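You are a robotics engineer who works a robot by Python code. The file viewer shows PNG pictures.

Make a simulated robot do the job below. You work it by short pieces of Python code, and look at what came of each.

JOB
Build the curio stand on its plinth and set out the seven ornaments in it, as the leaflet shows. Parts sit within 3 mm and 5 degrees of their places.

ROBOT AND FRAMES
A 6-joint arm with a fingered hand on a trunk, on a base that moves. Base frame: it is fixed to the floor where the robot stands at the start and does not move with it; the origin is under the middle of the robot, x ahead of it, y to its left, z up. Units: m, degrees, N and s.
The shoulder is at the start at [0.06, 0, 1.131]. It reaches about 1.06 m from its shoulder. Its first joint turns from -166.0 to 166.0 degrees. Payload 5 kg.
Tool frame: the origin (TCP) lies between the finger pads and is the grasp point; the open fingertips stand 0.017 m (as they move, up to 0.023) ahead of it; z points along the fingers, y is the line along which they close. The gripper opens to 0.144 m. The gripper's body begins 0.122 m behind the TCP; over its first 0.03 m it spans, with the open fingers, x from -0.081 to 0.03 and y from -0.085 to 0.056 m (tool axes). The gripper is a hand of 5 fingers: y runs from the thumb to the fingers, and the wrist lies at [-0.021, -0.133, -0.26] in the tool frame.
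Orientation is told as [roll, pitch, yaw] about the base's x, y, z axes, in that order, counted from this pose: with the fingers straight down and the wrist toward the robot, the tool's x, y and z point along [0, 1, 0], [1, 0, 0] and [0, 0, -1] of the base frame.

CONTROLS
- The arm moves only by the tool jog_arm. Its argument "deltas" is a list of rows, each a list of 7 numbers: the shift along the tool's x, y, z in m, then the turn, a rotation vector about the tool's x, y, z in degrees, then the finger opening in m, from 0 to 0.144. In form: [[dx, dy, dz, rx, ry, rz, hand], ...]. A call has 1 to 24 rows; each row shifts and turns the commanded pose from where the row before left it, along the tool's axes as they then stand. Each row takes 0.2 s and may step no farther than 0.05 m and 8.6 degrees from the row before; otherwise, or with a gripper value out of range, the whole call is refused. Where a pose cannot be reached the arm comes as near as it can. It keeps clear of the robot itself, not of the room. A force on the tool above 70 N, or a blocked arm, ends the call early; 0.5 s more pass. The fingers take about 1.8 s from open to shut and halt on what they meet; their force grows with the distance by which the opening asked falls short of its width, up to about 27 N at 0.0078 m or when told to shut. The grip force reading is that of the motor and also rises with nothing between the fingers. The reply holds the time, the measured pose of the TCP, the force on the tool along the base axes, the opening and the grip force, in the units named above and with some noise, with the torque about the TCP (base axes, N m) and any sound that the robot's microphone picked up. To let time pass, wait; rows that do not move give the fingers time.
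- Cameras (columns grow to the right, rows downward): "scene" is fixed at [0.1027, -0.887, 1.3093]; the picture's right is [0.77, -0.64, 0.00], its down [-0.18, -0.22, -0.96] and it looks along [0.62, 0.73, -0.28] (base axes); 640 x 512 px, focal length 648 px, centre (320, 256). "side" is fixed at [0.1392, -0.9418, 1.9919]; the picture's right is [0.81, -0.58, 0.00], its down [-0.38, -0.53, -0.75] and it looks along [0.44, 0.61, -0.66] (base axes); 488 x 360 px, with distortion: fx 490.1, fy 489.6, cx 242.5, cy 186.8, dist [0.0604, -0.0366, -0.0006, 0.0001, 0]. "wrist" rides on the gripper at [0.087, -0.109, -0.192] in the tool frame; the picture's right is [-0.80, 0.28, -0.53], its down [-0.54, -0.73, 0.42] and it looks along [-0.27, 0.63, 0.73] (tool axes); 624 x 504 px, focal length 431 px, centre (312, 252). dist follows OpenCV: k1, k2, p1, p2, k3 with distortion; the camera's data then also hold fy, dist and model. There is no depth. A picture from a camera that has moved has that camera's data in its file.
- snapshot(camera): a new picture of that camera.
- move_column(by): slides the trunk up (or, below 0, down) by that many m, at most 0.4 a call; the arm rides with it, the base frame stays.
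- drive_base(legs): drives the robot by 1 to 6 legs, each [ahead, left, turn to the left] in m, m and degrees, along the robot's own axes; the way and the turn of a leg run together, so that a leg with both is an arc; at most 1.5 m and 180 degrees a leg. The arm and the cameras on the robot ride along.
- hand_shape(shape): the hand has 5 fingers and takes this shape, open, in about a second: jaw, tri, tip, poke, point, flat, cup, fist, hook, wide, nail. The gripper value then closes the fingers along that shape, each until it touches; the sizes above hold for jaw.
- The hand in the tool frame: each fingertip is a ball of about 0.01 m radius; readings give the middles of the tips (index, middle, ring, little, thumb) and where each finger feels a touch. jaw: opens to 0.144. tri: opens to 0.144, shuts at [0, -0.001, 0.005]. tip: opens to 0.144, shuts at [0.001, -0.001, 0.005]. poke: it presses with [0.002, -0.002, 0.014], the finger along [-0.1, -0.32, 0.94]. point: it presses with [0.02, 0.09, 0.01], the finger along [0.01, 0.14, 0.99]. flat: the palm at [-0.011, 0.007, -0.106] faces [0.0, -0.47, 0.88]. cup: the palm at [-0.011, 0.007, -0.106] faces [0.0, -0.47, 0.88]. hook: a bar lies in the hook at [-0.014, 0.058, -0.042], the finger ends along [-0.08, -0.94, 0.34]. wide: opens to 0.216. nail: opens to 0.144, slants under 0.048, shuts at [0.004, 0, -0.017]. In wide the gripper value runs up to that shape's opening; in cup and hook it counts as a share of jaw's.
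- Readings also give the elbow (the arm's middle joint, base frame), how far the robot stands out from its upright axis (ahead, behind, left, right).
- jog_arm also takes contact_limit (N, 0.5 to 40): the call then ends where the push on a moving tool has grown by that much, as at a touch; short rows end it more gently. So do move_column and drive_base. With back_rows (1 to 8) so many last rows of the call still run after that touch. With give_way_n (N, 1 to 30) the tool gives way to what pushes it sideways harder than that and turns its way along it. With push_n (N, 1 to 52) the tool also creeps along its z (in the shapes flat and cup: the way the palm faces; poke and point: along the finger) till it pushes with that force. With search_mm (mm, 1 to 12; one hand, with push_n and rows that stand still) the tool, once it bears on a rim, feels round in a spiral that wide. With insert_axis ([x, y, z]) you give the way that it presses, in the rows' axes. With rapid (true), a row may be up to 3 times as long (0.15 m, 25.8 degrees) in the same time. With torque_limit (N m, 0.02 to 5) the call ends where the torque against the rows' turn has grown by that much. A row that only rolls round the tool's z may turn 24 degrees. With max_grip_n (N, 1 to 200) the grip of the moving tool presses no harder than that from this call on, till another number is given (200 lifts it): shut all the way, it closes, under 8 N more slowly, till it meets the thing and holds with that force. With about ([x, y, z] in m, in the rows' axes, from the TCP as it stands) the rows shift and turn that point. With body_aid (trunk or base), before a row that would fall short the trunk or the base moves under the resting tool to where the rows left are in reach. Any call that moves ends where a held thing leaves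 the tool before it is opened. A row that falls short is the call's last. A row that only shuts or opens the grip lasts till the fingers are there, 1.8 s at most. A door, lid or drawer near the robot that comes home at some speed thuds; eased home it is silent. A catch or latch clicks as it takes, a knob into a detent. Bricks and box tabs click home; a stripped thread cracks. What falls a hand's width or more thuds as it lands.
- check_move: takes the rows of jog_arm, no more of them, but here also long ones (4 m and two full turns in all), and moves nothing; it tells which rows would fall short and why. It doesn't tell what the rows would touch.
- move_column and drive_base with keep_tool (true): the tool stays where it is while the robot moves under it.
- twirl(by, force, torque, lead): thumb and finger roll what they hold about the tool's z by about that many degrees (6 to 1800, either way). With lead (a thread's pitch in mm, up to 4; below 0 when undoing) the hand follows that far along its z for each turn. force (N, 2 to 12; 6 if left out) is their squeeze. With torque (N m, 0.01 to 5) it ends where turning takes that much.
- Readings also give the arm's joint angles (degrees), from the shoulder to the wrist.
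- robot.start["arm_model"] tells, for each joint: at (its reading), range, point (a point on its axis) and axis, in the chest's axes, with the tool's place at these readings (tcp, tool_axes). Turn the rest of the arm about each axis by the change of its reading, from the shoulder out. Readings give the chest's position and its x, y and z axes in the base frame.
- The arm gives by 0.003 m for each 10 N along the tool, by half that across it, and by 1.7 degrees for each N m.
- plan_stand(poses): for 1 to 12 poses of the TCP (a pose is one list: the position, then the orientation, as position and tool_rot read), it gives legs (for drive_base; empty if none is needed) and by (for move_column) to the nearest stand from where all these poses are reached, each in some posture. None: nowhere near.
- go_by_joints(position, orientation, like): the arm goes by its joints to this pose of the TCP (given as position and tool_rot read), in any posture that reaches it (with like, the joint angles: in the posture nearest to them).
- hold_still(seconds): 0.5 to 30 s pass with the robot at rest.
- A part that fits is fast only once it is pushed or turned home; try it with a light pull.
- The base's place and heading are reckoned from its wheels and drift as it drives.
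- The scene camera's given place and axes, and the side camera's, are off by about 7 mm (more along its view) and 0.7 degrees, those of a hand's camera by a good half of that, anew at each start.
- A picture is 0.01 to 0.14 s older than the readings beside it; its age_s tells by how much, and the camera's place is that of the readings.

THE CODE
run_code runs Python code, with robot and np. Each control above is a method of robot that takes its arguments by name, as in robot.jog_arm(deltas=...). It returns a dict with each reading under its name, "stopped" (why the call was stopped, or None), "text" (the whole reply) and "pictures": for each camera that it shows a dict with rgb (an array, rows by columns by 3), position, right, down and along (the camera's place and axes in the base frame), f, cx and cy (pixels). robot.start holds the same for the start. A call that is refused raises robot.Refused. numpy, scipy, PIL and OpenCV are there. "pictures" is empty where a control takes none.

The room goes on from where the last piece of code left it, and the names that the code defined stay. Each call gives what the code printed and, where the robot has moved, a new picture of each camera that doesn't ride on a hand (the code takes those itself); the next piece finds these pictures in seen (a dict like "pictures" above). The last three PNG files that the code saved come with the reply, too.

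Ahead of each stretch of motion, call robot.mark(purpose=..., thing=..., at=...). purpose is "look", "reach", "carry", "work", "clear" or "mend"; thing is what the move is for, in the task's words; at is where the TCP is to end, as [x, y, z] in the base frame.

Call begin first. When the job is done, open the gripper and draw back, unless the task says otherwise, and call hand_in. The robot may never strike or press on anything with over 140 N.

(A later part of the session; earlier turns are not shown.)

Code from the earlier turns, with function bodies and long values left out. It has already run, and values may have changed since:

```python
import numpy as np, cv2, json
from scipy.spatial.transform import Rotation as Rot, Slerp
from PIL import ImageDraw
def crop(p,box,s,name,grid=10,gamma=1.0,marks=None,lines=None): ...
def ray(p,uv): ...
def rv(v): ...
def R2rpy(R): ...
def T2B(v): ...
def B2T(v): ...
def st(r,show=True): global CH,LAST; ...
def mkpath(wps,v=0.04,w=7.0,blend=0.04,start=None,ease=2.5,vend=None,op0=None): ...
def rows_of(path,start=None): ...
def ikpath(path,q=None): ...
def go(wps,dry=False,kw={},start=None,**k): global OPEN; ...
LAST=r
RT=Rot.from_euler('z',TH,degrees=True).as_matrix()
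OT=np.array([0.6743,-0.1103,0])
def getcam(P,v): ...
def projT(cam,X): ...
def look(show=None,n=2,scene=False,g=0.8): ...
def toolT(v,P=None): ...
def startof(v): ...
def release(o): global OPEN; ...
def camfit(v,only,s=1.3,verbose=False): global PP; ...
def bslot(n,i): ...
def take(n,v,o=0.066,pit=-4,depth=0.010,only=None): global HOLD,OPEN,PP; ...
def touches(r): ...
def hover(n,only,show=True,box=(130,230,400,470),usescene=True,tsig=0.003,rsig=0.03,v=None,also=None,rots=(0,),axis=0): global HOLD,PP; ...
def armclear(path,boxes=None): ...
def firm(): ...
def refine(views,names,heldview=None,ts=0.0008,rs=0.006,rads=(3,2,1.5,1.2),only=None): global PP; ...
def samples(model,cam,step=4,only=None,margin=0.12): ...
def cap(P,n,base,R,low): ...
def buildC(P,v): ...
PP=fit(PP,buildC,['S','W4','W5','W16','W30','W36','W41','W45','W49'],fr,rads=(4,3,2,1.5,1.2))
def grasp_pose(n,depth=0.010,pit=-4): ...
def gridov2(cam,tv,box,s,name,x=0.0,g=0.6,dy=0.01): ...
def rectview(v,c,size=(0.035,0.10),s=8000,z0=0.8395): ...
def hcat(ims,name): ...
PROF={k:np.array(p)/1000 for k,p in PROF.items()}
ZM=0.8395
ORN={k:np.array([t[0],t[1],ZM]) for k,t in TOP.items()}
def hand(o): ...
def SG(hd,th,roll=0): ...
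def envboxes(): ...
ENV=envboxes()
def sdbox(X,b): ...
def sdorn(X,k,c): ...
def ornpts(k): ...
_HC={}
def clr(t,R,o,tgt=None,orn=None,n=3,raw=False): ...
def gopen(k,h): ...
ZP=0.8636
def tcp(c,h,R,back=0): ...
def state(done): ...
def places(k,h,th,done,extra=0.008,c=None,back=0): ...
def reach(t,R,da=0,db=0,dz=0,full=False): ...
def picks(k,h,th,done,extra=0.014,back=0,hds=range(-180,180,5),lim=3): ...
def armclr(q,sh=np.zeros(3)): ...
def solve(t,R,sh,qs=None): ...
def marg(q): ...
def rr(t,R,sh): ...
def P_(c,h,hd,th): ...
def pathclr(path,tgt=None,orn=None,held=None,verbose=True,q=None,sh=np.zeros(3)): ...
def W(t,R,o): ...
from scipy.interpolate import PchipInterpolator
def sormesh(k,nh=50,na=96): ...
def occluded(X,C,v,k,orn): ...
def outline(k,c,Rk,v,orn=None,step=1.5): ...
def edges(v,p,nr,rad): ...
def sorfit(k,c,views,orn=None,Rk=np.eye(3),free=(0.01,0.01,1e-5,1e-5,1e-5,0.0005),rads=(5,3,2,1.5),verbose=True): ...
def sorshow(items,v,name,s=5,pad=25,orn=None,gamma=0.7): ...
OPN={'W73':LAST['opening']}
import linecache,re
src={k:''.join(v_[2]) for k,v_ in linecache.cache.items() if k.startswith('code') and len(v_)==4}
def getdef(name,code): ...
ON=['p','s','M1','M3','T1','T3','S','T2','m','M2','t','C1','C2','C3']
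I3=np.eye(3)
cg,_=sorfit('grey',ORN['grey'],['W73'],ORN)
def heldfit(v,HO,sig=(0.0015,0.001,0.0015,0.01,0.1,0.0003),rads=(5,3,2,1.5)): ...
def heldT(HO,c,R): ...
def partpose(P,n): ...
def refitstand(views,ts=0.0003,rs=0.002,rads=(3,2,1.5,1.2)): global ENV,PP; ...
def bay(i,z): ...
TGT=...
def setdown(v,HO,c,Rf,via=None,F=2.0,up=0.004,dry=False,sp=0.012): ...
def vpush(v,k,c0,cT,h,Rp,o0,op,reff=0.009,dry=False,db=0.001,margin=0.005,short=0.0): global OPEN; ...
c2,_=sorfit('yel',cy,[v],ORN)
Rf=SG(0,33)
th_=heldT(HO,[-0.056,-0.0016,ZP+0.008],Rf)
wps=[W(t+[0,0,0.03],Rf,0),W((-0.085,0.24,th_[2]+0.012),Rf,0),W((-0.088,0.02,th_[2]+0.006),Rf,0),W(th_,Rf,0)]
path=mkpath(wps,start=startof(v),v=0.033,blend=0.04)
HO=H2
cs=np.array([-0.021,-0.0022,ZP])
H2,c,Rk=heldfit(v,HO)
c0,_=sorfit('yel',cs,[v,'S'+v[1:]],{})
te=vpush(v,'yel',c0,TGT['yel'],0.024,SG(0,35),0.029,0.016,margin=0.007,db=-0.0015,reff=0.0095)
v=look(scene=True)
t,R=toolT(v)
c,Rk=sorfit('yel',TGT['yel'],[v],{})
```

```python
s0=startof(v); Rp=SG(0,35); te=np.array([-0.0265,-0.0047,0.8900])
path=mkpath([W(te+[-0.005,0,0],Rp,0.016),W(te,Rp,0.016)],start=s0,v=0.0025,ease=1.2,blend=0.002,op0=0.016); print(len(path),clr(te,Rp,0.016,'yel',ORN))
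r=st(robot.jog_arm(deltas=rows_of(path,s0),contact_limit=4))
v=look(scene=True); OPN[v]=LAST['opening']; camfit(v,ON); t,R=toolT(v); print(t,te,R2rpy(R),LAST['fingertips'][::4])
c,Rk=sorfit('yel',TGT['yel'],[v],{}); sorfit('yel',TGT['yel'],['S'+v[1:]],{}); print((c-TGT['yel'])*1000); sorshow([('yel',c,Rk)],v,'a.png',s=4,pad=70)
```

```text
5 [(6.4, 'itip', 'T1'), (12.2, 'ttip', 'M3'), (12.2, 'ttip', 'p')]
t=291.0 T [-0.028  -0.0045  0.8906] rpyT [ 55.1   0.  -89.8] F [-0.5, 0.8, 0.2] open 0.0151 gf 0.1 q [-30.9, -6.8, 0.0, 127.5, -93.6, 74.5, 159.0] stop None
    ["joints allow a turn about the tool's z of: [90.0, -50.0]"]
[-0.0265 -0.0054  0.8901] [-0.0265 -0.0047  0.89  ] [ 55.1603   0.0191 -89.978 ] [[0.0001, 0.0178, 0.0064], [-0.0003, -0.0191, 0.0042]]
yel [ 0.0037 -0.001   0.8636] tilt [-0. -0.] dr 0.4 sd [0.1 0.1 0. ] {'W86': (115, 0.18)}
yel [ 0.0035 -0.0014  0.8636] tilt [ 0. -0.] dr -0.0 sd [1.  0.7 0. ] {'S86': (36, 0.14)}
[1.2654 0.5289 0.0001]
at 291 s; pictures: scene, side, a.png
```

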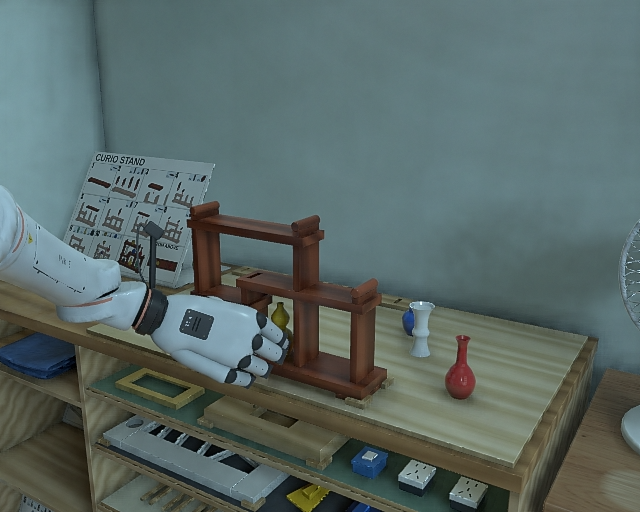

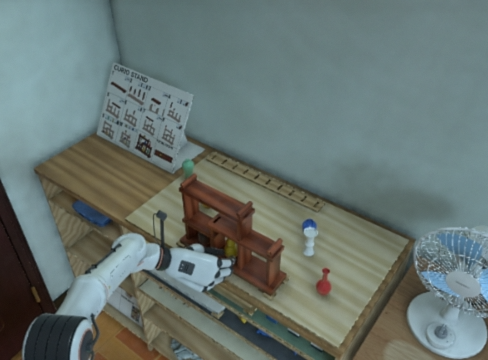

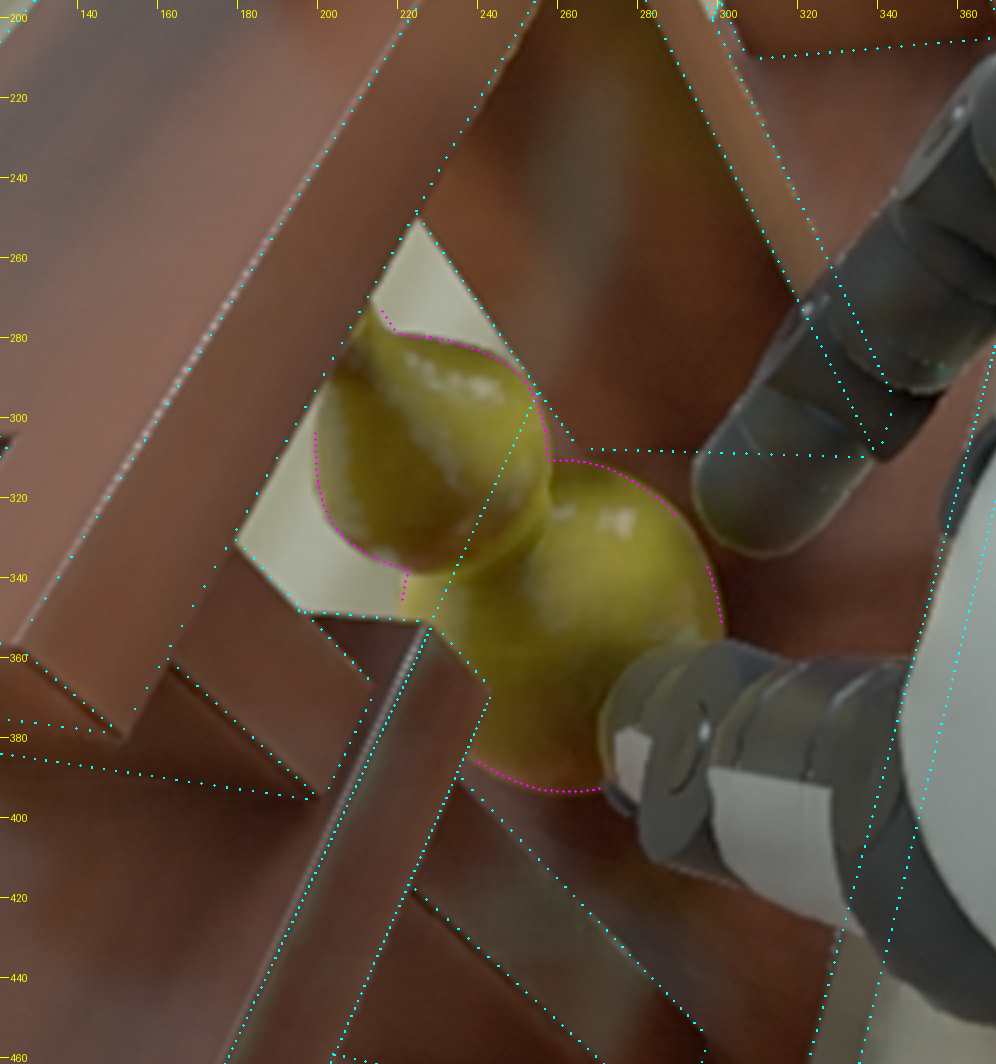

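```python
ORN['yel']=np.array([0.0037,-0.0011,ZP])
def simview(t,R,X,o=0.016):
    "pixels of table points X in the wrist camera for tool pose t,R, and whether hidden"
    cam=getcam(PP,v); t0,R0=toolT(v); Xt=(np.atleast_2d(X)-t)@R; q=projT(cam,t0+Xt@R0.T); C=t+R@((B2T(cam['position'])-t0)@R0)
    D=np.atleast_2d(X)-C; L=np.linalg.norm(D,axis=1); U=D/L[:,None]; S,N=hand(o); S=S[~np.isin(N,['cam','wrist'])]; c=t+S[:,:3]@R.T-C; s=U@c.T
    occ=(((c**2).sum(1)[None]-s**2<S[:,3]**2)&(s<L[:,None])).any(1)
    for n,b in ENV.items():
        if n in('mat','table','wall','leaf','fan'): continue
        o_=(C-b[0])@b[2]; d=U@b[2]; t1=(-b[1]-o_)/d; t2=(b[1]-o_)/d; lo=np.minimum(t1,t2).max(1); hi=np.maximum(t1,t2).min(1); occ|=(lo<hi)&(lo<L-0.003)
    return q,occ
X=ORN['grey']+ornpts('grey')
for b in (0.03,0.05,0.07,0.09,0.11,0.13):
    q,occ=simview(np.array([-0.075,b,0.895]),SG(0,35),X); print(b,q.mean(0).round(),1-occ.mean().round(2))
```

```text
0.03 [138. 460.] 0.78
0.05 [158. 422.] 0.78
0.07 [175. 388.] 0.78
0.09 [191. 358.] 0.78
0.11 [206. 330.] 0.78
0.13 [219. 304.] 0.78
at 291 s; pictures: none, as the robot has not moved
```

```python
wps=[W((-0.072,-0.003,0.893),SG(0,35),0.016),W((-0.075,0.105,0.895),SG(0,35),0.016)]
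path=mkpath(wps,start=startof(v),v=0.03,blend=0.025); pathclr(path,'yel',ORN)
robot.mark(purpose='clear',thing='yellow gourd',at=list(T2B((-0.075,0.105,0.895))))
go(wps,start=startof(v),v=0.03,blend=0.025)
v=look(scene=True,n=3); OPN[v]=LAST['opening']; camfit(v,ON,verbose=2); t,R=toolT(v); print(t,R2rpy(R))
cg,_=sorfit('grey',ORN['grey'],[v],{}); print((cg-TGT['grey'])*1000); cy,_=sorfit('yel',ORN['yel'],[v],{}); sorfit('yel',ORN['yel'],['S'+v[1:]],{}); sorshow([('grey',cg,I3),('yel',cy,I3)],v,'a.png',s=4,pad=60)
```

```text
n 8 hand (11.0, 'itip', 'T1', 0) arm (188, 'T2', 0) held None margin 12.9 q5 75.0 92.0 maxstep [3.0, 3.0, 3.0, 0.0, 3.0, 1.0] err 0.0
   hand mm [11, 15, 26, 29, 30, 30, 31, 31]
t=292.9 T [-0.0771  0.1055  0.8963] rpyT [ 54.7   0.  -90. ] F [-0.4, 0.7, -1.2] open 0.0151 gf 0.0 q [-48.0, -1.9, 0.0, 121.1, -92.7, 92.7, 156.1] stop None
    ["joints allow a turn about the tool's z of: [40.0, -70.0]"]
{'W87': (1078, 0.22)}
W87_0=0.0017(0.0001); W87_1=0.0022(0.0001); W87_2=-0.0026(0.0001); W87_3=-0.0018(0.0002); W87_4=0.0025(0.0005); W87_5=-0.0058(0.0003)
[-0.0747  0.1051  0.8958] [ 54.5361   0.0306 -90.1327]
grey [0.0056 0.0998 0.8636] tilt [0. 0.] dr 0.5 sd [0.2 0.1 0. ] {'W87': (77, 0.19)}
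[3.044  1.3241 0.0147]
yel [ 0.0035 -0.0017  0.8636] tilt [0. 0.] dr -0.1 sd [0.2 0.2 0. ] {'W87': (87, 0.17)}
yel [ 0.0046 -0.0007  0.8636] tilt [-0.  0.] dr -0.2 sd [0.6 0.5 0. ] {'S87': (73, 0.2)}
at 293 s; pictures: scene, side, a.png
```

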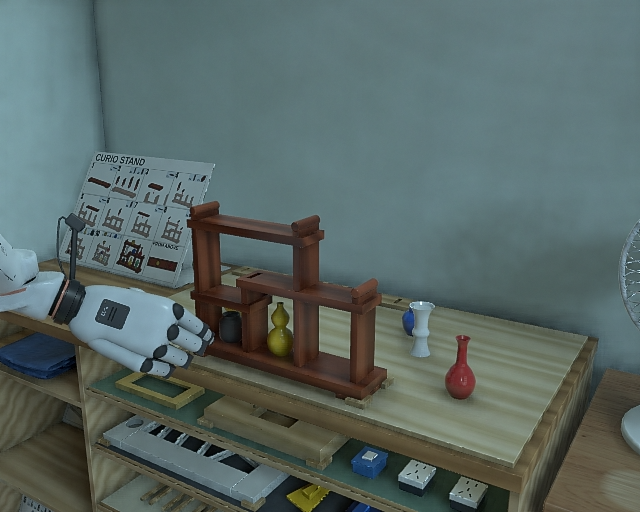

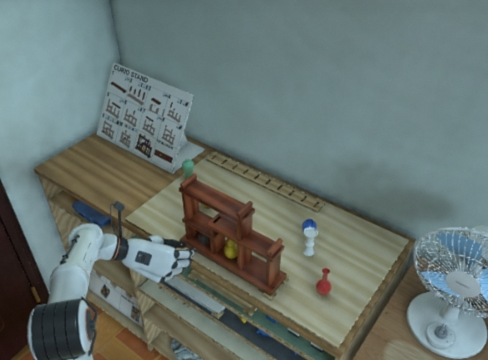

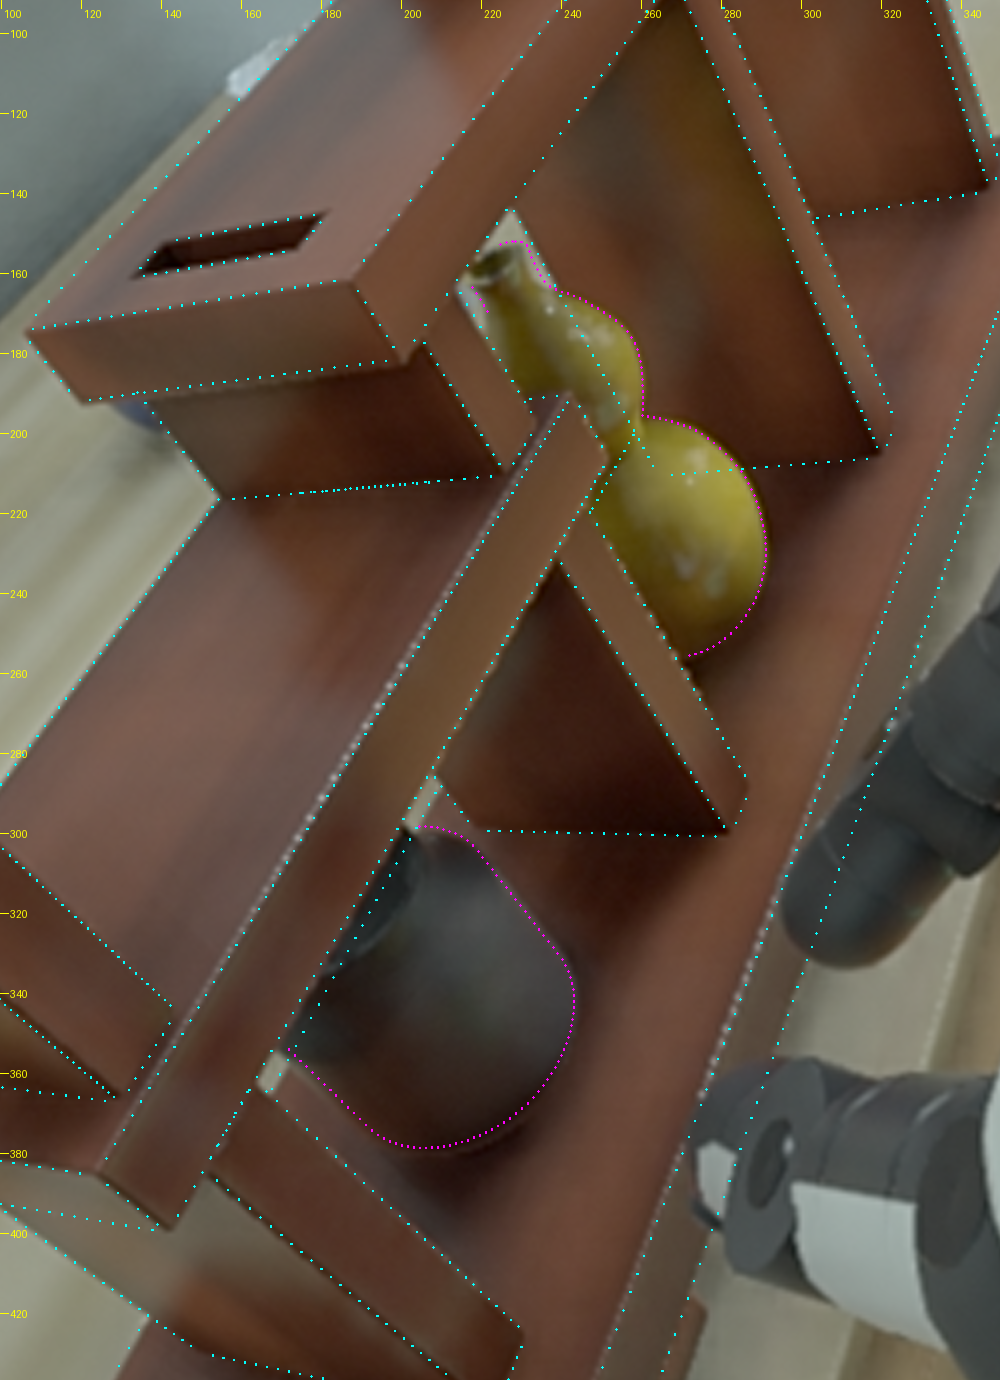

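```python
from scipy.optimize import least_squares
def proffit(k,obs,hs_free,sig_h=0.001,sig_r=0.0008,sig_z=0.0003,rads=(2,1.5,1.5)):
    "obs: list of (start centre, [views]); fits the profile and each centre"
    P0=PROF[k].copy(); n=len(P0); x=np.zeros(2*n+3*len(obs))
    sg=np.r_[[1e-6]+[sig_h]*(n-1),[sig_r]*n,np.tile([0.005,0.005,sig_z],len(obs))]
    for rad in rads:
        def setp(x): PROF[k]=P0+np.c_[x[:n],x[n:2*n]]
        setp(x); D=[]
        for j,(c,vs) in enumerate(obs):
            for w in vs:
                o=outline(k,c+x[2*n+3*j:2*n+3*j+3],I3,w,{})
                if o is None or len(o[0])<4: continue
                U,p,nr,dq=o; off,ok=edges(w,p,nr,rad); U=U[ok]; D.append((j,getcam(PP,w),np.interp(U[:,2],PROF[k][:,0],np.arange(n)),np.arctan2(U[:,1],U[:,0]),(p+nr*off[:,None]-dq)[ok],nr[ok],w))
        def rs(x):
            Pk=P0+np.c_[x[:n],x[n:2*n]]; f=PchipInterpolator(Pk[:,0],Pk[:,1]); out=[]
            for j,cam,u,an,q,nr,w in D:
                h=np.interp(u,np.arange(n),Pk[:,0]); r=f(h); X=obs[j][0]+x[2*n+3*j:2*n+3*j+3]+np.c_[r*np.cos(an),r*np.sin(an),h]; out.append(((projT(cam,X)-q)*nr).sum(1))
            return out
        r0=np.concatenate(rs(x)); J=np.stack([(np.concatenate(rs(x+np.eye(len(x))[i]*sg[i]*0.01))-r0)/0.01 for i in range(len(x))],1); dz=np.zeros(len(x))
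        for it in range(10):
            r=r0+J@dz; w_=1/(1+(r/0.5)**2)/0.8**2; Hs=J.T@(J*w_[:,None])+np.eye(len(x)); dz=-np.linalg.solve(Hs,J.T@(w_*r0)+x/sg)
        x=x+dz*sg
    setp(x); print((PROF[k]*1000).round(1).tolist(),{d[6]:round(float(np.median(np.abs(r))),2) for d,r in zip(D,rs(x))})
    return [obs[j][0]+x[2*n+3*j:2*n+3*j+3] for j in range(len(obs))]
Pg=PROF['grey'].copy()
cs_=proffit('grey',[(np.array([0.106,-0.1484,ZM]),['W73','W74','S73','S72']),(np.array([0.0045,0.1005,ZP]),['W87','W79','S80','S87'])],None)
print(cs_,(cs_[1]-TGT['grey'])*1000)
for vs in (['W87'],['S87'],['S80'],['W79']): print((sorfit('grey',cs_[1]*[1,1,0]+[0,0,ZP],vs,{},free=(0.01,0.01,1e-5,1e-5,1e-5,1e-4))[0]-TGT['grey'])*1000)
sorshow([('grey',cs_[1],I3)],'W87','a.png',s=8,pad=20,gamma=0.5); sorshow([('grey',cs_[1],I3)],'S87','b.png',s=14,pad=20,gamma=0.6)
```

```text
[[-0.0, 16.0], [8.2, 20.5], [35.2, 20.6], [40.1, 14.6], [46.2, 14.3]] {'W73': 0.21, 'W74': 0.24, 'S73': 0.19, 'S72': 0.17, 'W87': 0.31, 'W79': 0.25, 'S80': 0.21, 'S87': 0.23}
[array([ 0.106 , -0.1484,  0.8396]), array([0.0038, 0.1012, 0.8635])] [ 1.173   2.789  -0.0863]
grey [0.0044 0.1006 0.8636] tilt [0. 0.] dr -0.0 sd [0.2 0.1 0. ] {'W87': (89, 0.39)}
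[1.8441 2.1414 0.0147]
grey [0.003  0.1009 0.8636] tilt [ 0. -0.] dr 0.0 sd [0.6 0.6 0. ] {'S87': (42, 0.16)}
[0.447  2.4694 0.0148]
grey [0.0031 0.101  0.8636] tilt [ 0. -0.] dr 0.0 sd [0.6 0.6 0. ] {'S80': (44, 0.13)}
[0.5199 2.5644 0.0148]
grey [0.0037 0.1015 0.8636] tilt [0. 0.] dr 0.0 sd [0.3 0.4 0. ] {'W79': (14, 0.17)}
[1.1133 3.0946 0.0147]
at 293 s; pictures: a.png, b.png
```

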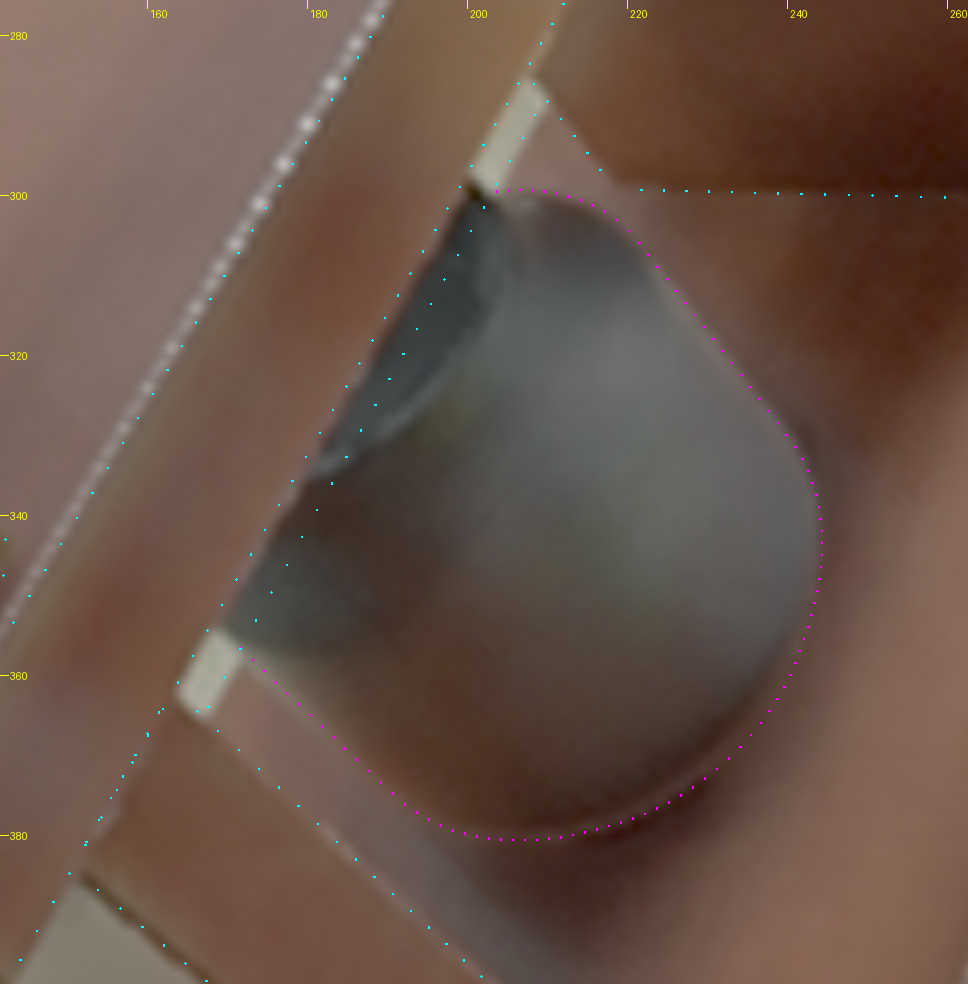

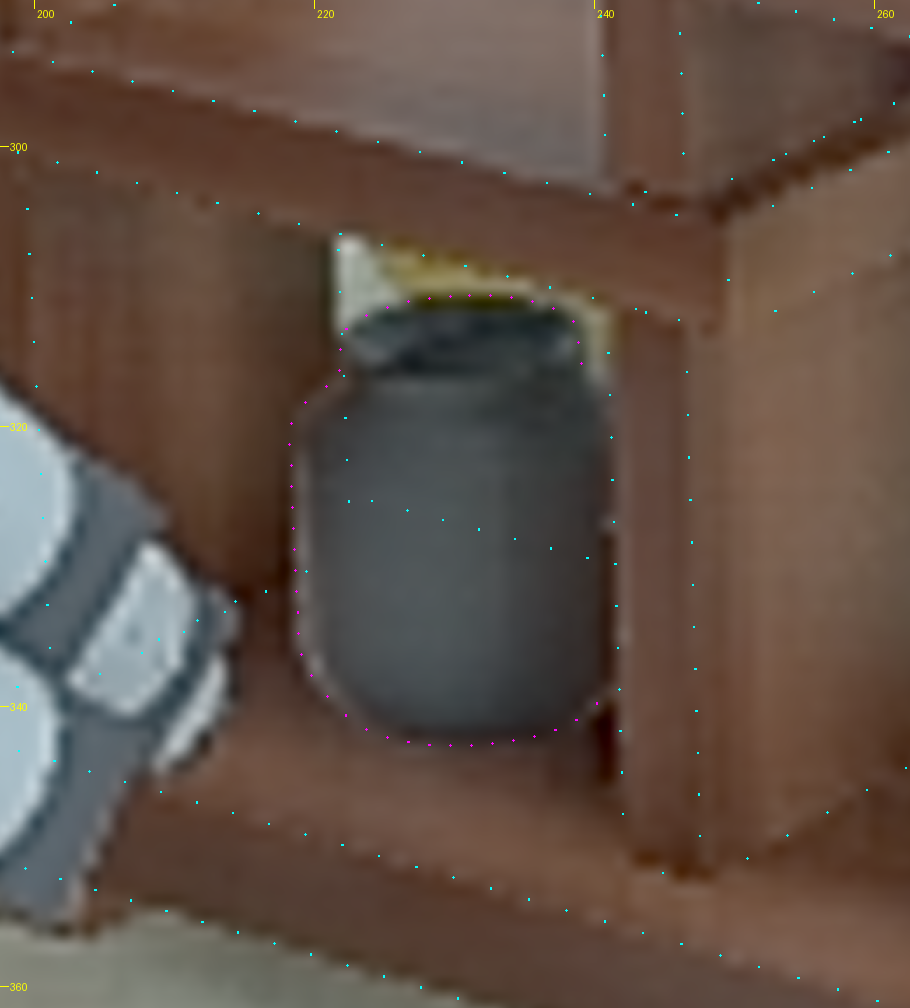

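```python
ORN['grey']=np.array([0.0041,0.1009,ZP])
robot.mark(purpose='mend',thing='grey jar',at=list(T2B((-0.006,0.128,0.888))))
r=st(robot.hand_shape(shape='poke')); print(r['fingertips'])
v=look(show='w.png',scene=True); OPN[v]=0.016; camfit(v,ON); t,R=toolT(v); print(t)
cam=getcam(PP,'S'+v[1:]); crop(cam,(60,260,240,390),7,'a.png',grid=20,gamma=0.7,marks=projT(cam,t+np.array(r['fingertips'])@R.T))
```

```text
t=294.5 T [-0.0774  0.1056  0.8964] rpyT [ 54.7   0.2 -89.7] F [-0.4, 0.1, -0.1] open 0.0 gf 0.1 q [-48.0, -2.0, 0.0, 121.3, -92.6, 92.5, 156.1] stop None
[[0.0032, 0.0057, 0.0056], [-0.0136, -0.0053, -0.0639], [-0.0361, -0.0101, -0.0749], [-0.0537, -0.0117, -0.0822], [0.0142, 0.0, -0.0552]]
[-0.0751  0.1052  0.896 ]
at 295 s; pictures: scene, side, w.png, a.png
```

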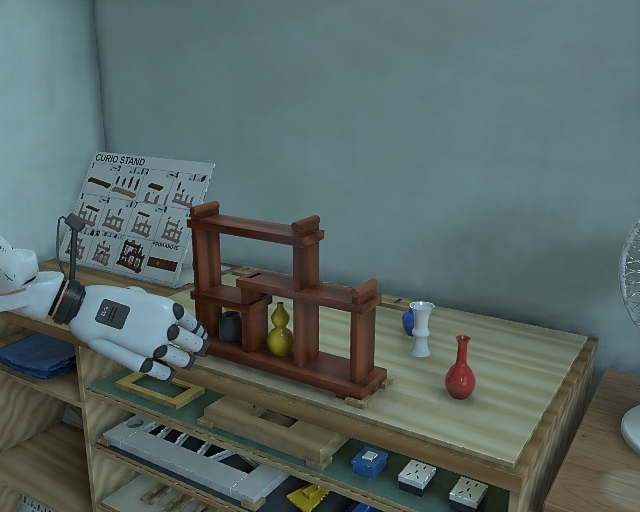

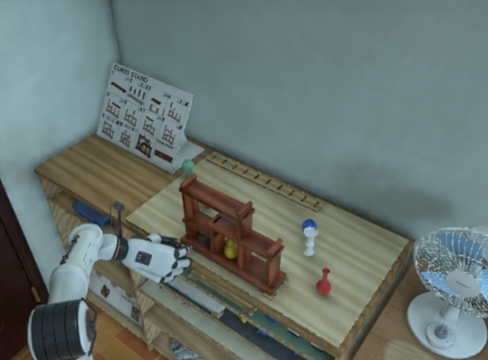

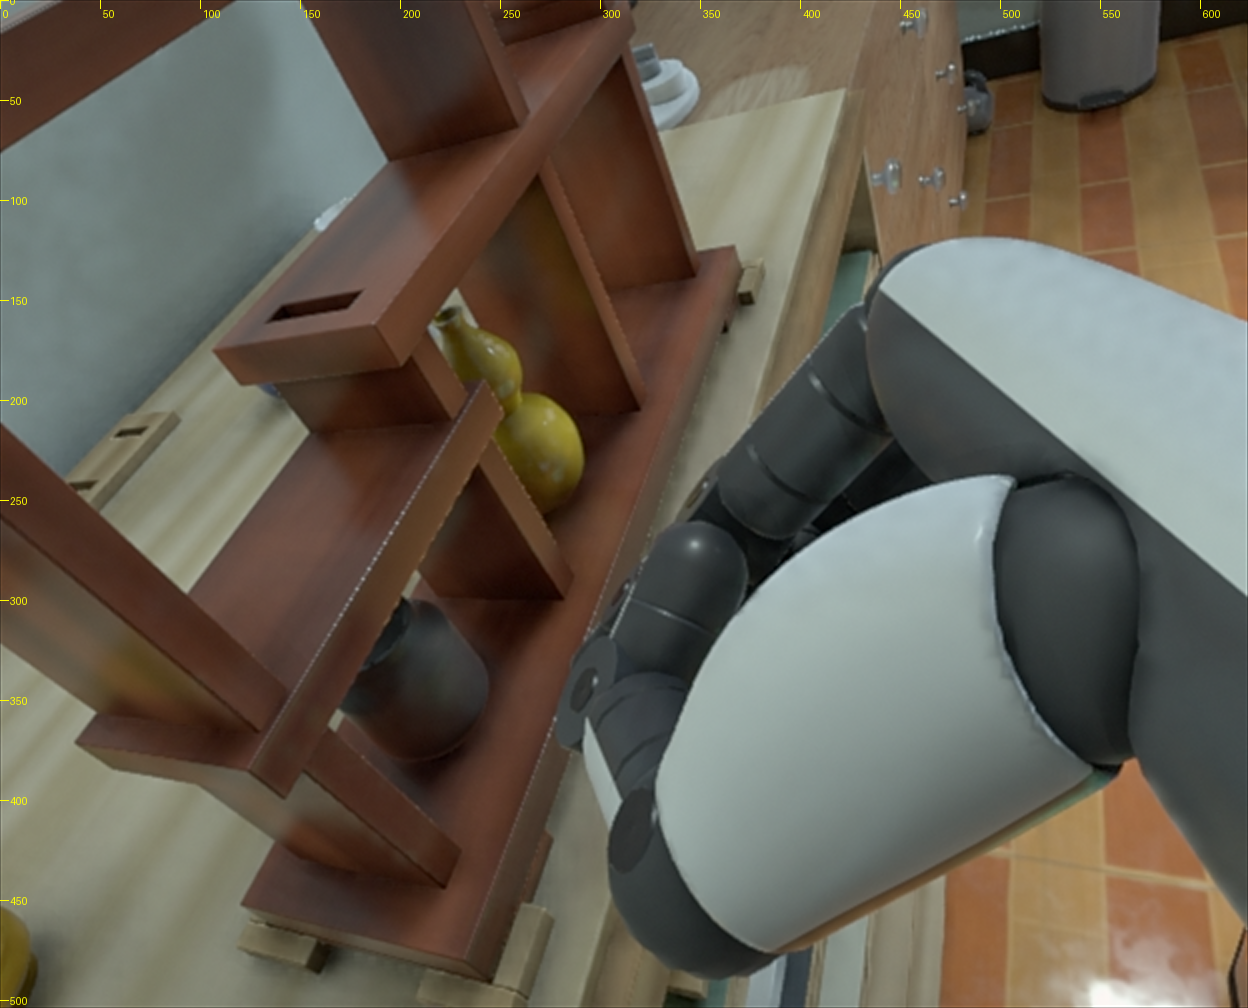

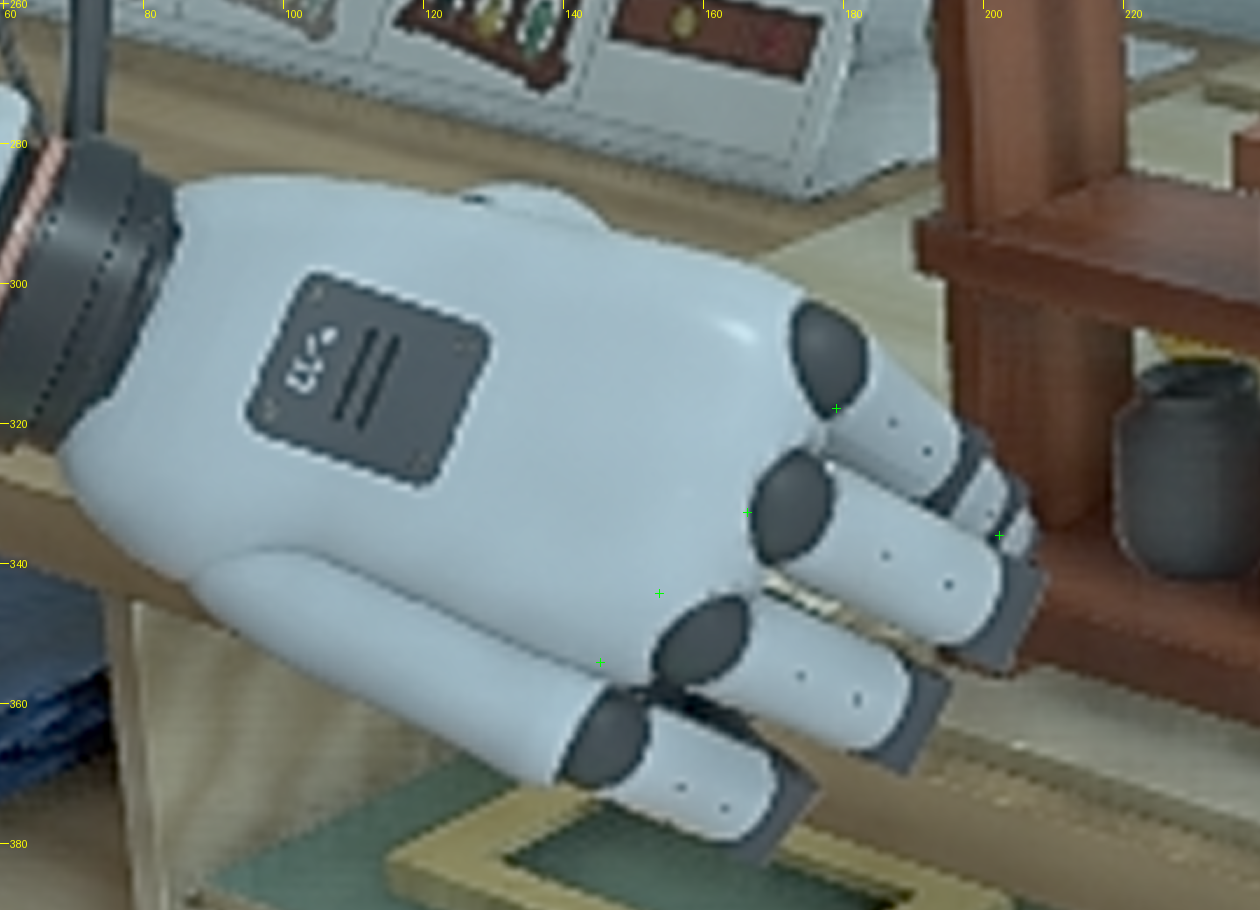

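```python
cam=getcam(PP,v); C=(B2T(cam['position'])-t)@R
def rayT(uv): return (ray(cam,uv)@RT)@R
tipt=np.array([0.0142,0,-0.0552])
for uv in [(304,347),(325,415)]:
    d=rayT(uv); print([((C+d*s).round(4).tolist(),round(np.linalg.norm(C+d*s-tipt),4)) for s in np.arange(0.15,0.21,0.01)])
print(projT(cam,t+np.array([tipt,[0.0032,0.0057,0.0056],[0.0058,0.014,-0.019],[0.0085,0.026,-0.051]])@R.T))
```

```text
[([0.0312, -0.0395, -0.065], np.float64(0.0441)), ([0.0275, -0.035, -0.0568], np.float64(0.0375)), ([0.0238, -0.0305, -0.0487], np.float64(0.0326)), ([0.0202, -0.026, -0.0405], np.float64(0.0304)), ([0.0165, -0.0215, -0.0324], np.float64(0.0314)), ([0.0128, -0.017, -0.0243], np.float64(0.0353))]
[([0.0161, -0.0565, -0.0645], np.float64(0.0573)), ([0.0114, -0.0531, -0.0563], np.float64(0.0532)), ([0.0067, -0.0497, -0.0482], np.float64(0.0508)), ([0.0021, -0.0464, -0.04], np.float64(0.0503)), ([-0.0026, -0.043, -0.0318], np.float64(0.0518)), ([-0.0073, -0.0397, -0.0237], np.float64(0.055))]
[[351.3816 291.8839]
 [301.6457 333.6796]
 [327.426  303.8812]
 [367.7134 258.0844]]
at 295 s; pictures: none, as the robot has not moved
```

```python
def pokehand():
    S,N=hand(0.016); m=~np.isin(N,['ttip','thumb','itip','index']); S=list(S[m]); N=list(N[m])
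    def cap(name,pts):
        for (a,ra),(b,rb) in zip(pts[:-1],pts[1:]):
            a=np.array(a);b=np.array(b)
            for u in np.linspace(0,1,int(np.linalg.norm(b-a)/0.004)+2): S.append(np.r_[a+(b-a)*u,ra+(rb-ra)*u]); N.append(name)
    cap('itip',[((0.0032,0.0057,0.0056),0.009),((0.0058,0.014,-0.019),0.01)]); cap('index',[((0.0058,0.014,-0.019),0.01),((0.0085,0.026,-0.051),0.0105),((0.012,0.046,-0.105),0.0125)])
    cap('thumb',[((0.0142,0,-0.0552),0.011),((0.018,-0.029,-0.042),0.014),((0.012,-0.058,-0.072),0.019),((0.012,-0.038,-0.125),0.021)])
    return np.array(S),np.array(N)
_HC[0.999]=pokehand(); BALL=np.array([0.0032,0.0057,0.0056])
def PK(th,yaw): return SG(0,th)@rv(np.array([np.radians(yaw),0,0]))
print(PK(30,-20).round(2))
for ab in [(-0.004,0.1305),(0.0,0.1312)]:
  for th in (15,20,25,30,35):
    best=[]
    for yaw in range(-8,-30,-3):
        R_=PK(th,yaw); t_=np.array([ab[0],ab[1],ZP+0.02])-R_@BALL; c_=clr(t_,R_,0.999,'grey',ORN); best.append((c_[0][0],yaw,c_))
    print(ab,th,max(best))
```

```text
[[ 0.5  -0.3   0.81]
 [ 0.   -0.94 -0.34]
 [ 0.87  0.17 -0.47]]
(-0.004, 0.1305) 15 (-2.0, -8, [(-2.0, 'little', 'table'), (3.3, 'itip', 'M1'), (8.2, 'ring', 'mat')])
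(-0.004, 0.1305) 20 (3.3, -8, [(3.3, 'itip', 'M1'), (4.0, 'little', 'table'), (9.8, 'index', 'grey')])
(-0.004, 0.1305) 25 (3.3, -8, [(3.3, 'itip', 'M1'), (9.0, 'index', 'grey'), (9.6, 'thumb', 's')])
(-0.004, 0.1305) 30 (3.3, -14, [(3.3, 'itip', 'M1'), (7.0, 'thumb', 's'), (10.1, 'index', 'grey')])
(-0.004, 0.1305) 35 (2.0, -17, [(2.0, 'thumb', 'M1'), (4.0, 'thumb', 's'), (10.2, 'index', 'grey')])
(0.0, 0.1312) 15 (-6.0, -8, [(-6.0, 'little', 'table'), (2.6, 'itip', 'M1'), (7.1, 'ring', 'mat')])
(0.0, 0.1312) 20 (0.7, -8, [(0.7, 'little', 'table'), (2.6, 'itip', 'M1'), (7.3, 'index', 'grey')])
(0.0, 0.1312) 25 (2.6, -11, [(2.6, 'itip', 'M1'), (7.6, 'index', 'grey'), (8.7, 'thumb', 's')])
(0.0, 0.1312) 30 (1.9, -17, [(1.9, 'thumb', 'M1'), (6.1, 'thumb', 's'), (8.9, 'index', 'grey')])
(0.0, 0.1312) 35 (0.6, -20, [(0.6, 'thumb', 'M1'), (2.9, 'thumb', 's'), (9.2, 'index', 'grey')])
at 295 s; pictures: none, as the robot has not moved
```

```python
Rk_=PK(27,-13); B_=lambda a,b:np.array([a,b,ZP+0.021])-Rk_@BALL
wps=[W(B_(-0.040,0.132),Rk_,0.0)]
path=mkpath(wps,start=startof(v),v=0.015,w=5,op0=0); print([clr(B2T(p),RT.T@R_,0.999,None,ORN,raw=True) for p,R_,o in path]); print(ikpath(path)[-1].round())
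OPEN=0.0
go(wps,start=startof(v),v=0.015,w=5)
v=look(); OPN[v]=0.999; 
_hand=hand
def hand(o): return _HC[0.999] if abs(o-0.999)<1e-6 else _hand(o)
camfit(v,ON); t,R=toolT(v); print('ball',t+R@np.array(LAST['fingertips'][0]),LAST['fingertips'][0],np.degrees(Rot.from_matrix(R@Rk_.T).as_rotvec()))
s0=startof(v); path=mkpath([W(B_(-0.028,0.132),Rk_,0),W(B_(-0.003,0.132),Rk_,0)],start=s0,v=0.005,ease=1.3,blend=0.004)
print([clr(B2T(p),RT.T@R_,0.999,None,ORN,n=2) for p,R_,o in path[-2:]])
r=st(robot.jog_arm(deltas=rows_of(path,s0),contact_limit=2.5))
v=look(scene=True); OPN[v]=0.999; camfit(v,ON); t,R=toolT(v); print('ball',t+R@np.array(LAST['fingertips'][0]))
sorshow([('grey',ORN['grey'],I3)],v,'a.png',s=5,pad=70,gamma=0.55)
```

```text
[np.float64(32.2), np.float64(27.5), np.float64(21.1), np.float64(15.6), np.float64(12.1), np.float64(9.3)]
[ -51.   17.  107. -104.  112.  160.    0.]
t=296.3 T [-0.0464  0.139   0.8837] rpyT [  63.7   -5.9 -101.3] F [-0.9, 1.1, 0.6] open 0.0 gf 0.1 q [-50.8, 17.3, 0.0, 107.5, -104.4, 111.6, 159.6] stop None
    ["joints allow a turn about the tool's z of: [20.0, -120.0]"]
ball [-0.0387  0.139   0.8848] [0.0037, -0.0013, 0.0039] [-0.0295 -0.0791  0.0791]
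[[(1.8, 'itip', 'M1'), (3.4, 'itip', 'grey')], [(1.8, 'itip', 'M1'), (2.9, 'itip', 'grey')]]
t=297.6 T [-0.0381  0.1401  0.8841] rpyT [  63.7   -5.9 -101.3] F [-0.4, 0.7, -0.7] open 0.0 gf 0.1 q [-50.3, 17.9, 0.0, 106.5, -104.5, 111.1, 159.3] stop stopped in row 4: the force on the tool changed by as much as was asked; the commanded pose now lies on the row's line, as far along as the tool got
    ['touch: [[0.0069, -0.0056, 0.0115], -, -, -, -]', "joints allow a turn about the tool's z of: [20.0, -120.0]", "stopped in row 4: the force on the tool changed by as much as was asked; the commanded pose now lies on the row's line, as far along as the tool got"]
ball [-0.0331  0.1389  0.8849]
at 298 s; pictures: scene, side, a.png
```

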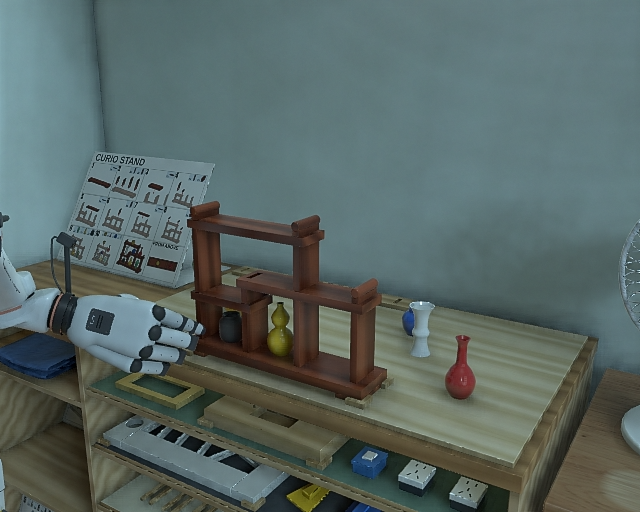

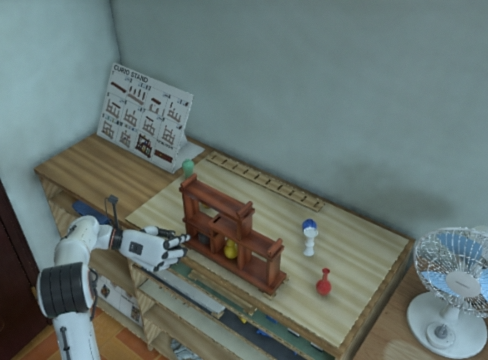

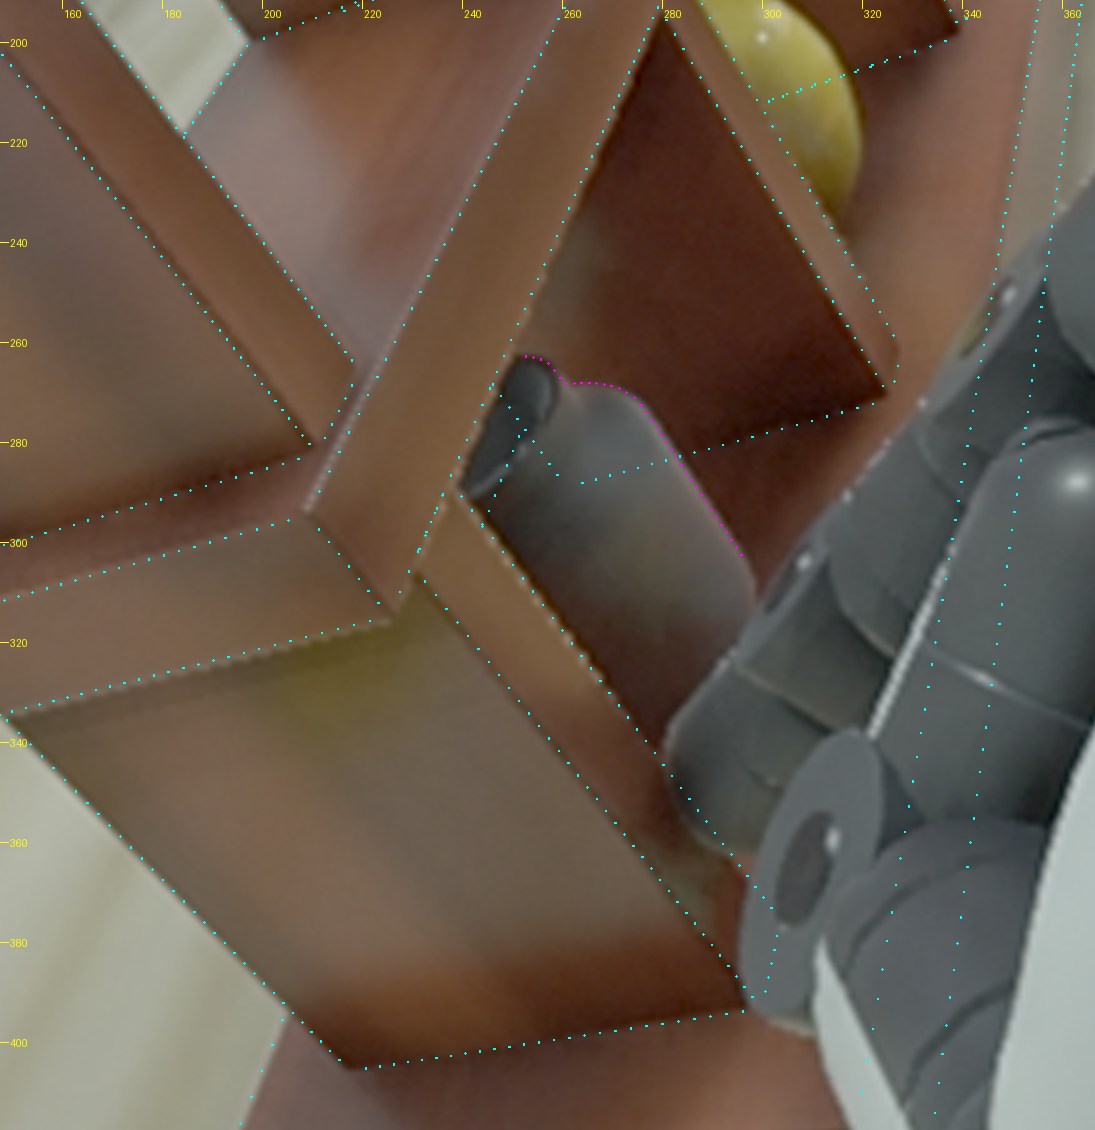

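```python
print(LAST['fingertips'])
exec(getdef('pokehand',[c for c in sorted({k:1 for k in linecache.cache if k.startswith('code')},key=lambda s:int(s[4:]))if (src.__setitem__(c,''.join(linecache.cache[c][2])) or getdef('pokehand',c))][0]).replace('(0.0032,0.0057,0.0056)','(0.0035,-0.0013,0.004)').replace('(0.0058,0.014,-0.019)','(0.006,0.008,-0.020)').replace('(0.0085,0.026,-0.051)','(0.0085,0.022,-0.052)'))
_HC[0.999]=pokehand(); BALL=np.array([0.0035,-0.0013,0.004])
cam=getcam(PP,v); S,N=_HC[0.999]; m=np.isin(N,['itip','index','thumb']); X=t+S[m,:3]@R.T; box=(230,150,480,504); s=3.5
im=crop(cam,box,s,'a.png',grid=0,gamma=0.6); d=ImageDraw.Draw(im); q=projT(cam,X); dist=(X@RT.T+OT-cam['position'])@cam['along']
for (u,w),r_,z in list(zip(q,S[m,3],dist))[::2]:
    U=(u-box[0])*s+(s-1)/2; W_=(w-box[1])*s+(s-1)/2; r2=r_*431/z*s; d.ellipse([U-r2,W_-r2,U+r2,W_+r2],outline=(0,255,255))
im.save('a.png')
for h in (0.017,0.021):
  for th in (22,25,27):
    for yaw in (-13,-17,-21,-25):
        R_=PK(th,yaw); t_=np.array([-0.004,0.128,ZP+h])-R_@BALL; t2=t_+[0,0.0035,0]; print(h,th,yaw,clr(t_,R_,0.999,'grey',ORN,n=2),clr(t2,R_,0.999,'grey',ORN,n=2))
```

```text
[[0.003, -0.0007, 0.0039], [-0.0133, -0.0046, -0.0672], [-0.034, -0.01, -0.0772], [-0.0525, -0.0119, -0.0886], [0.008, -0.0046, -0.058]]
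0.017 22 -13 [(0.4, 'thumb', 'M1'), (5.4, 'little', 'table')] [(2.3, 'itip', 'M1'), (5.4, 'little', 'table')]
0.017 22 -17 [(0.6, 'thumb', 'M1'), (5.4, 'little', 'table')] [(2.3, 'itip', 'M1'), (5.4, 'little', 'table')]
0.017 22 -21 [(1.0, 'thumb', 'M1'), (4.9, 'little', 'table')] [(1.6, 'itip', 'M1'), (4.9, 'little', 'table')]
0.017 22 -25 [(1.6, 'thumb', 'M1'), (3.8, 'little', 'table')] [(-0.2, 'itip', 'M1'), (3.8, 'little', 'table')]
0.017 25 -13 [(-0.8, 'thumb', 'M1'), (8.0, 'itip', 'p')] [(1.6, 'thumb', 'M1'), (8.0, 'itip', 'p')]
0.017 25 -17 [(-0.4, 'thumb', 'M1'), (8.0, 'itip', 'p')] [(2.1, 'thumb', 'M1'), (8.0, 'itip', 'p')]
0.017 25 -21 [(0.1, 'thumb', 'M1'), (8.0, 'itip', 'p')] [(1.5, 'itip', 'M1'), (8.0, 'itip', 'p')]
0.017 25 -25 [(0.8, 'thumb', 'M1'), (8.0, 'itip', 'p')] [(-0.3, 'itip', 'M1'), (8.0, 'itip', 'p')]
0.017 27 -13 [(-1.6, 'thumb', 'M1'), (7.8, 'index', 'grey')] [(0.7, 'thumb', 'M1'), (8.0, 'itip', 'p')]
0.017 27 -17 [(-1.2, 'thumb', 'M1'), (8.0, 'itip', 'p')] [(1.4, 'thumb', 'M1'), (8.0, 'itip', 'p')]
0.017 27 -21 [(-0.5, 'thumb', 'M1'), (8.0, 'itip', 'p')] [(1.5, 'itip', 'M1'), (8.0, 'itip', 'p')]
0.017 27 -25 [(0.2, 'thumb', 'M1'), (8.0, 'itip', 'p')] [(-0.3, 'itip', 'M1'), (8.0, 'itip', 'p')]
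0.021 22 -13 [(0.4, 'thumb', 'M1'), (7.5, 'little', 'table')] [(2.3, 'itip', 'M1'), (7.5, 'little', 'table')]
0.021 22 -17 [(0.6, 'thumb', 'M1'), (7.5, 'little', 'table')] [(2.3, 'itip', 'M1'), (7.5, 'little', 'table')]
0.021 22 -21 [(1.0, 'thumb', 'M1'), (7.2, 'little', 'table')] [(1.6, 'itip', 'M1'), (7.2, 'little', 'table')]
0.021 22 -25 [(1.6, 'thumb', 'M1'), (6.5, 'little', 'table')] [(-0.2, 'itip', 'M1'), (6.5, 'little', 'table')]
0.021 25 -13 [(-0.8, 'thumb', 'M1'), (7.7, 'thumb', 's')] [(1.6, 'thumb', 'M1'), (8.4, 'thumb', 's')]
0.021 25 -17 [(-0.4, 'thumb', 'M1'), (8.5, 'thumb', 's')] [(2.1, 'thumb', 'M1'), (9.2, 'thumb', 's')]
0.021 25 -21 [(0.1, 'thumb', 'M1'), (9.3, 'thumb', 's')] [(1.5, 'itip', 'M1'), (10.0, 'thumb', 's')]
0.021 25 -25 [(0.8, 'thumb', 'M1'), (10.1, 'thumb', 's')] [(-0.3, 'itip', 'M1'), (10.8, 'thumb', 's')]
0.021 27 -13 [(-1.6, 'thumb', 'M1'), (6.5, 'thumb', 's')] [(0.7, 'thumb', 'M1'), (7.0, 'thumb', 's')]
0.021 27 -17 [(-1.2, 'thumb', 'M1'), (7.3, 'thumb', 's')] [(1.4, 'thumb', 'M1'), (7.8, 'thumb', 's')]
0.021 27 -21 [(-0.5, 'thumb', 'M1'), (8.1, 'thumb', 's')] [(1.5, 'itip', 'M1'), (8.6, 'thumb', 's')]
0.021 27 -25 [(0.2, 'thumb', 'M1'), (8.9, 'thumb', 's')] [(-0.3, 'itip', 'M1'), (9.4, 'thumb', 's')]
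at 298 s; pictures: a.png
```

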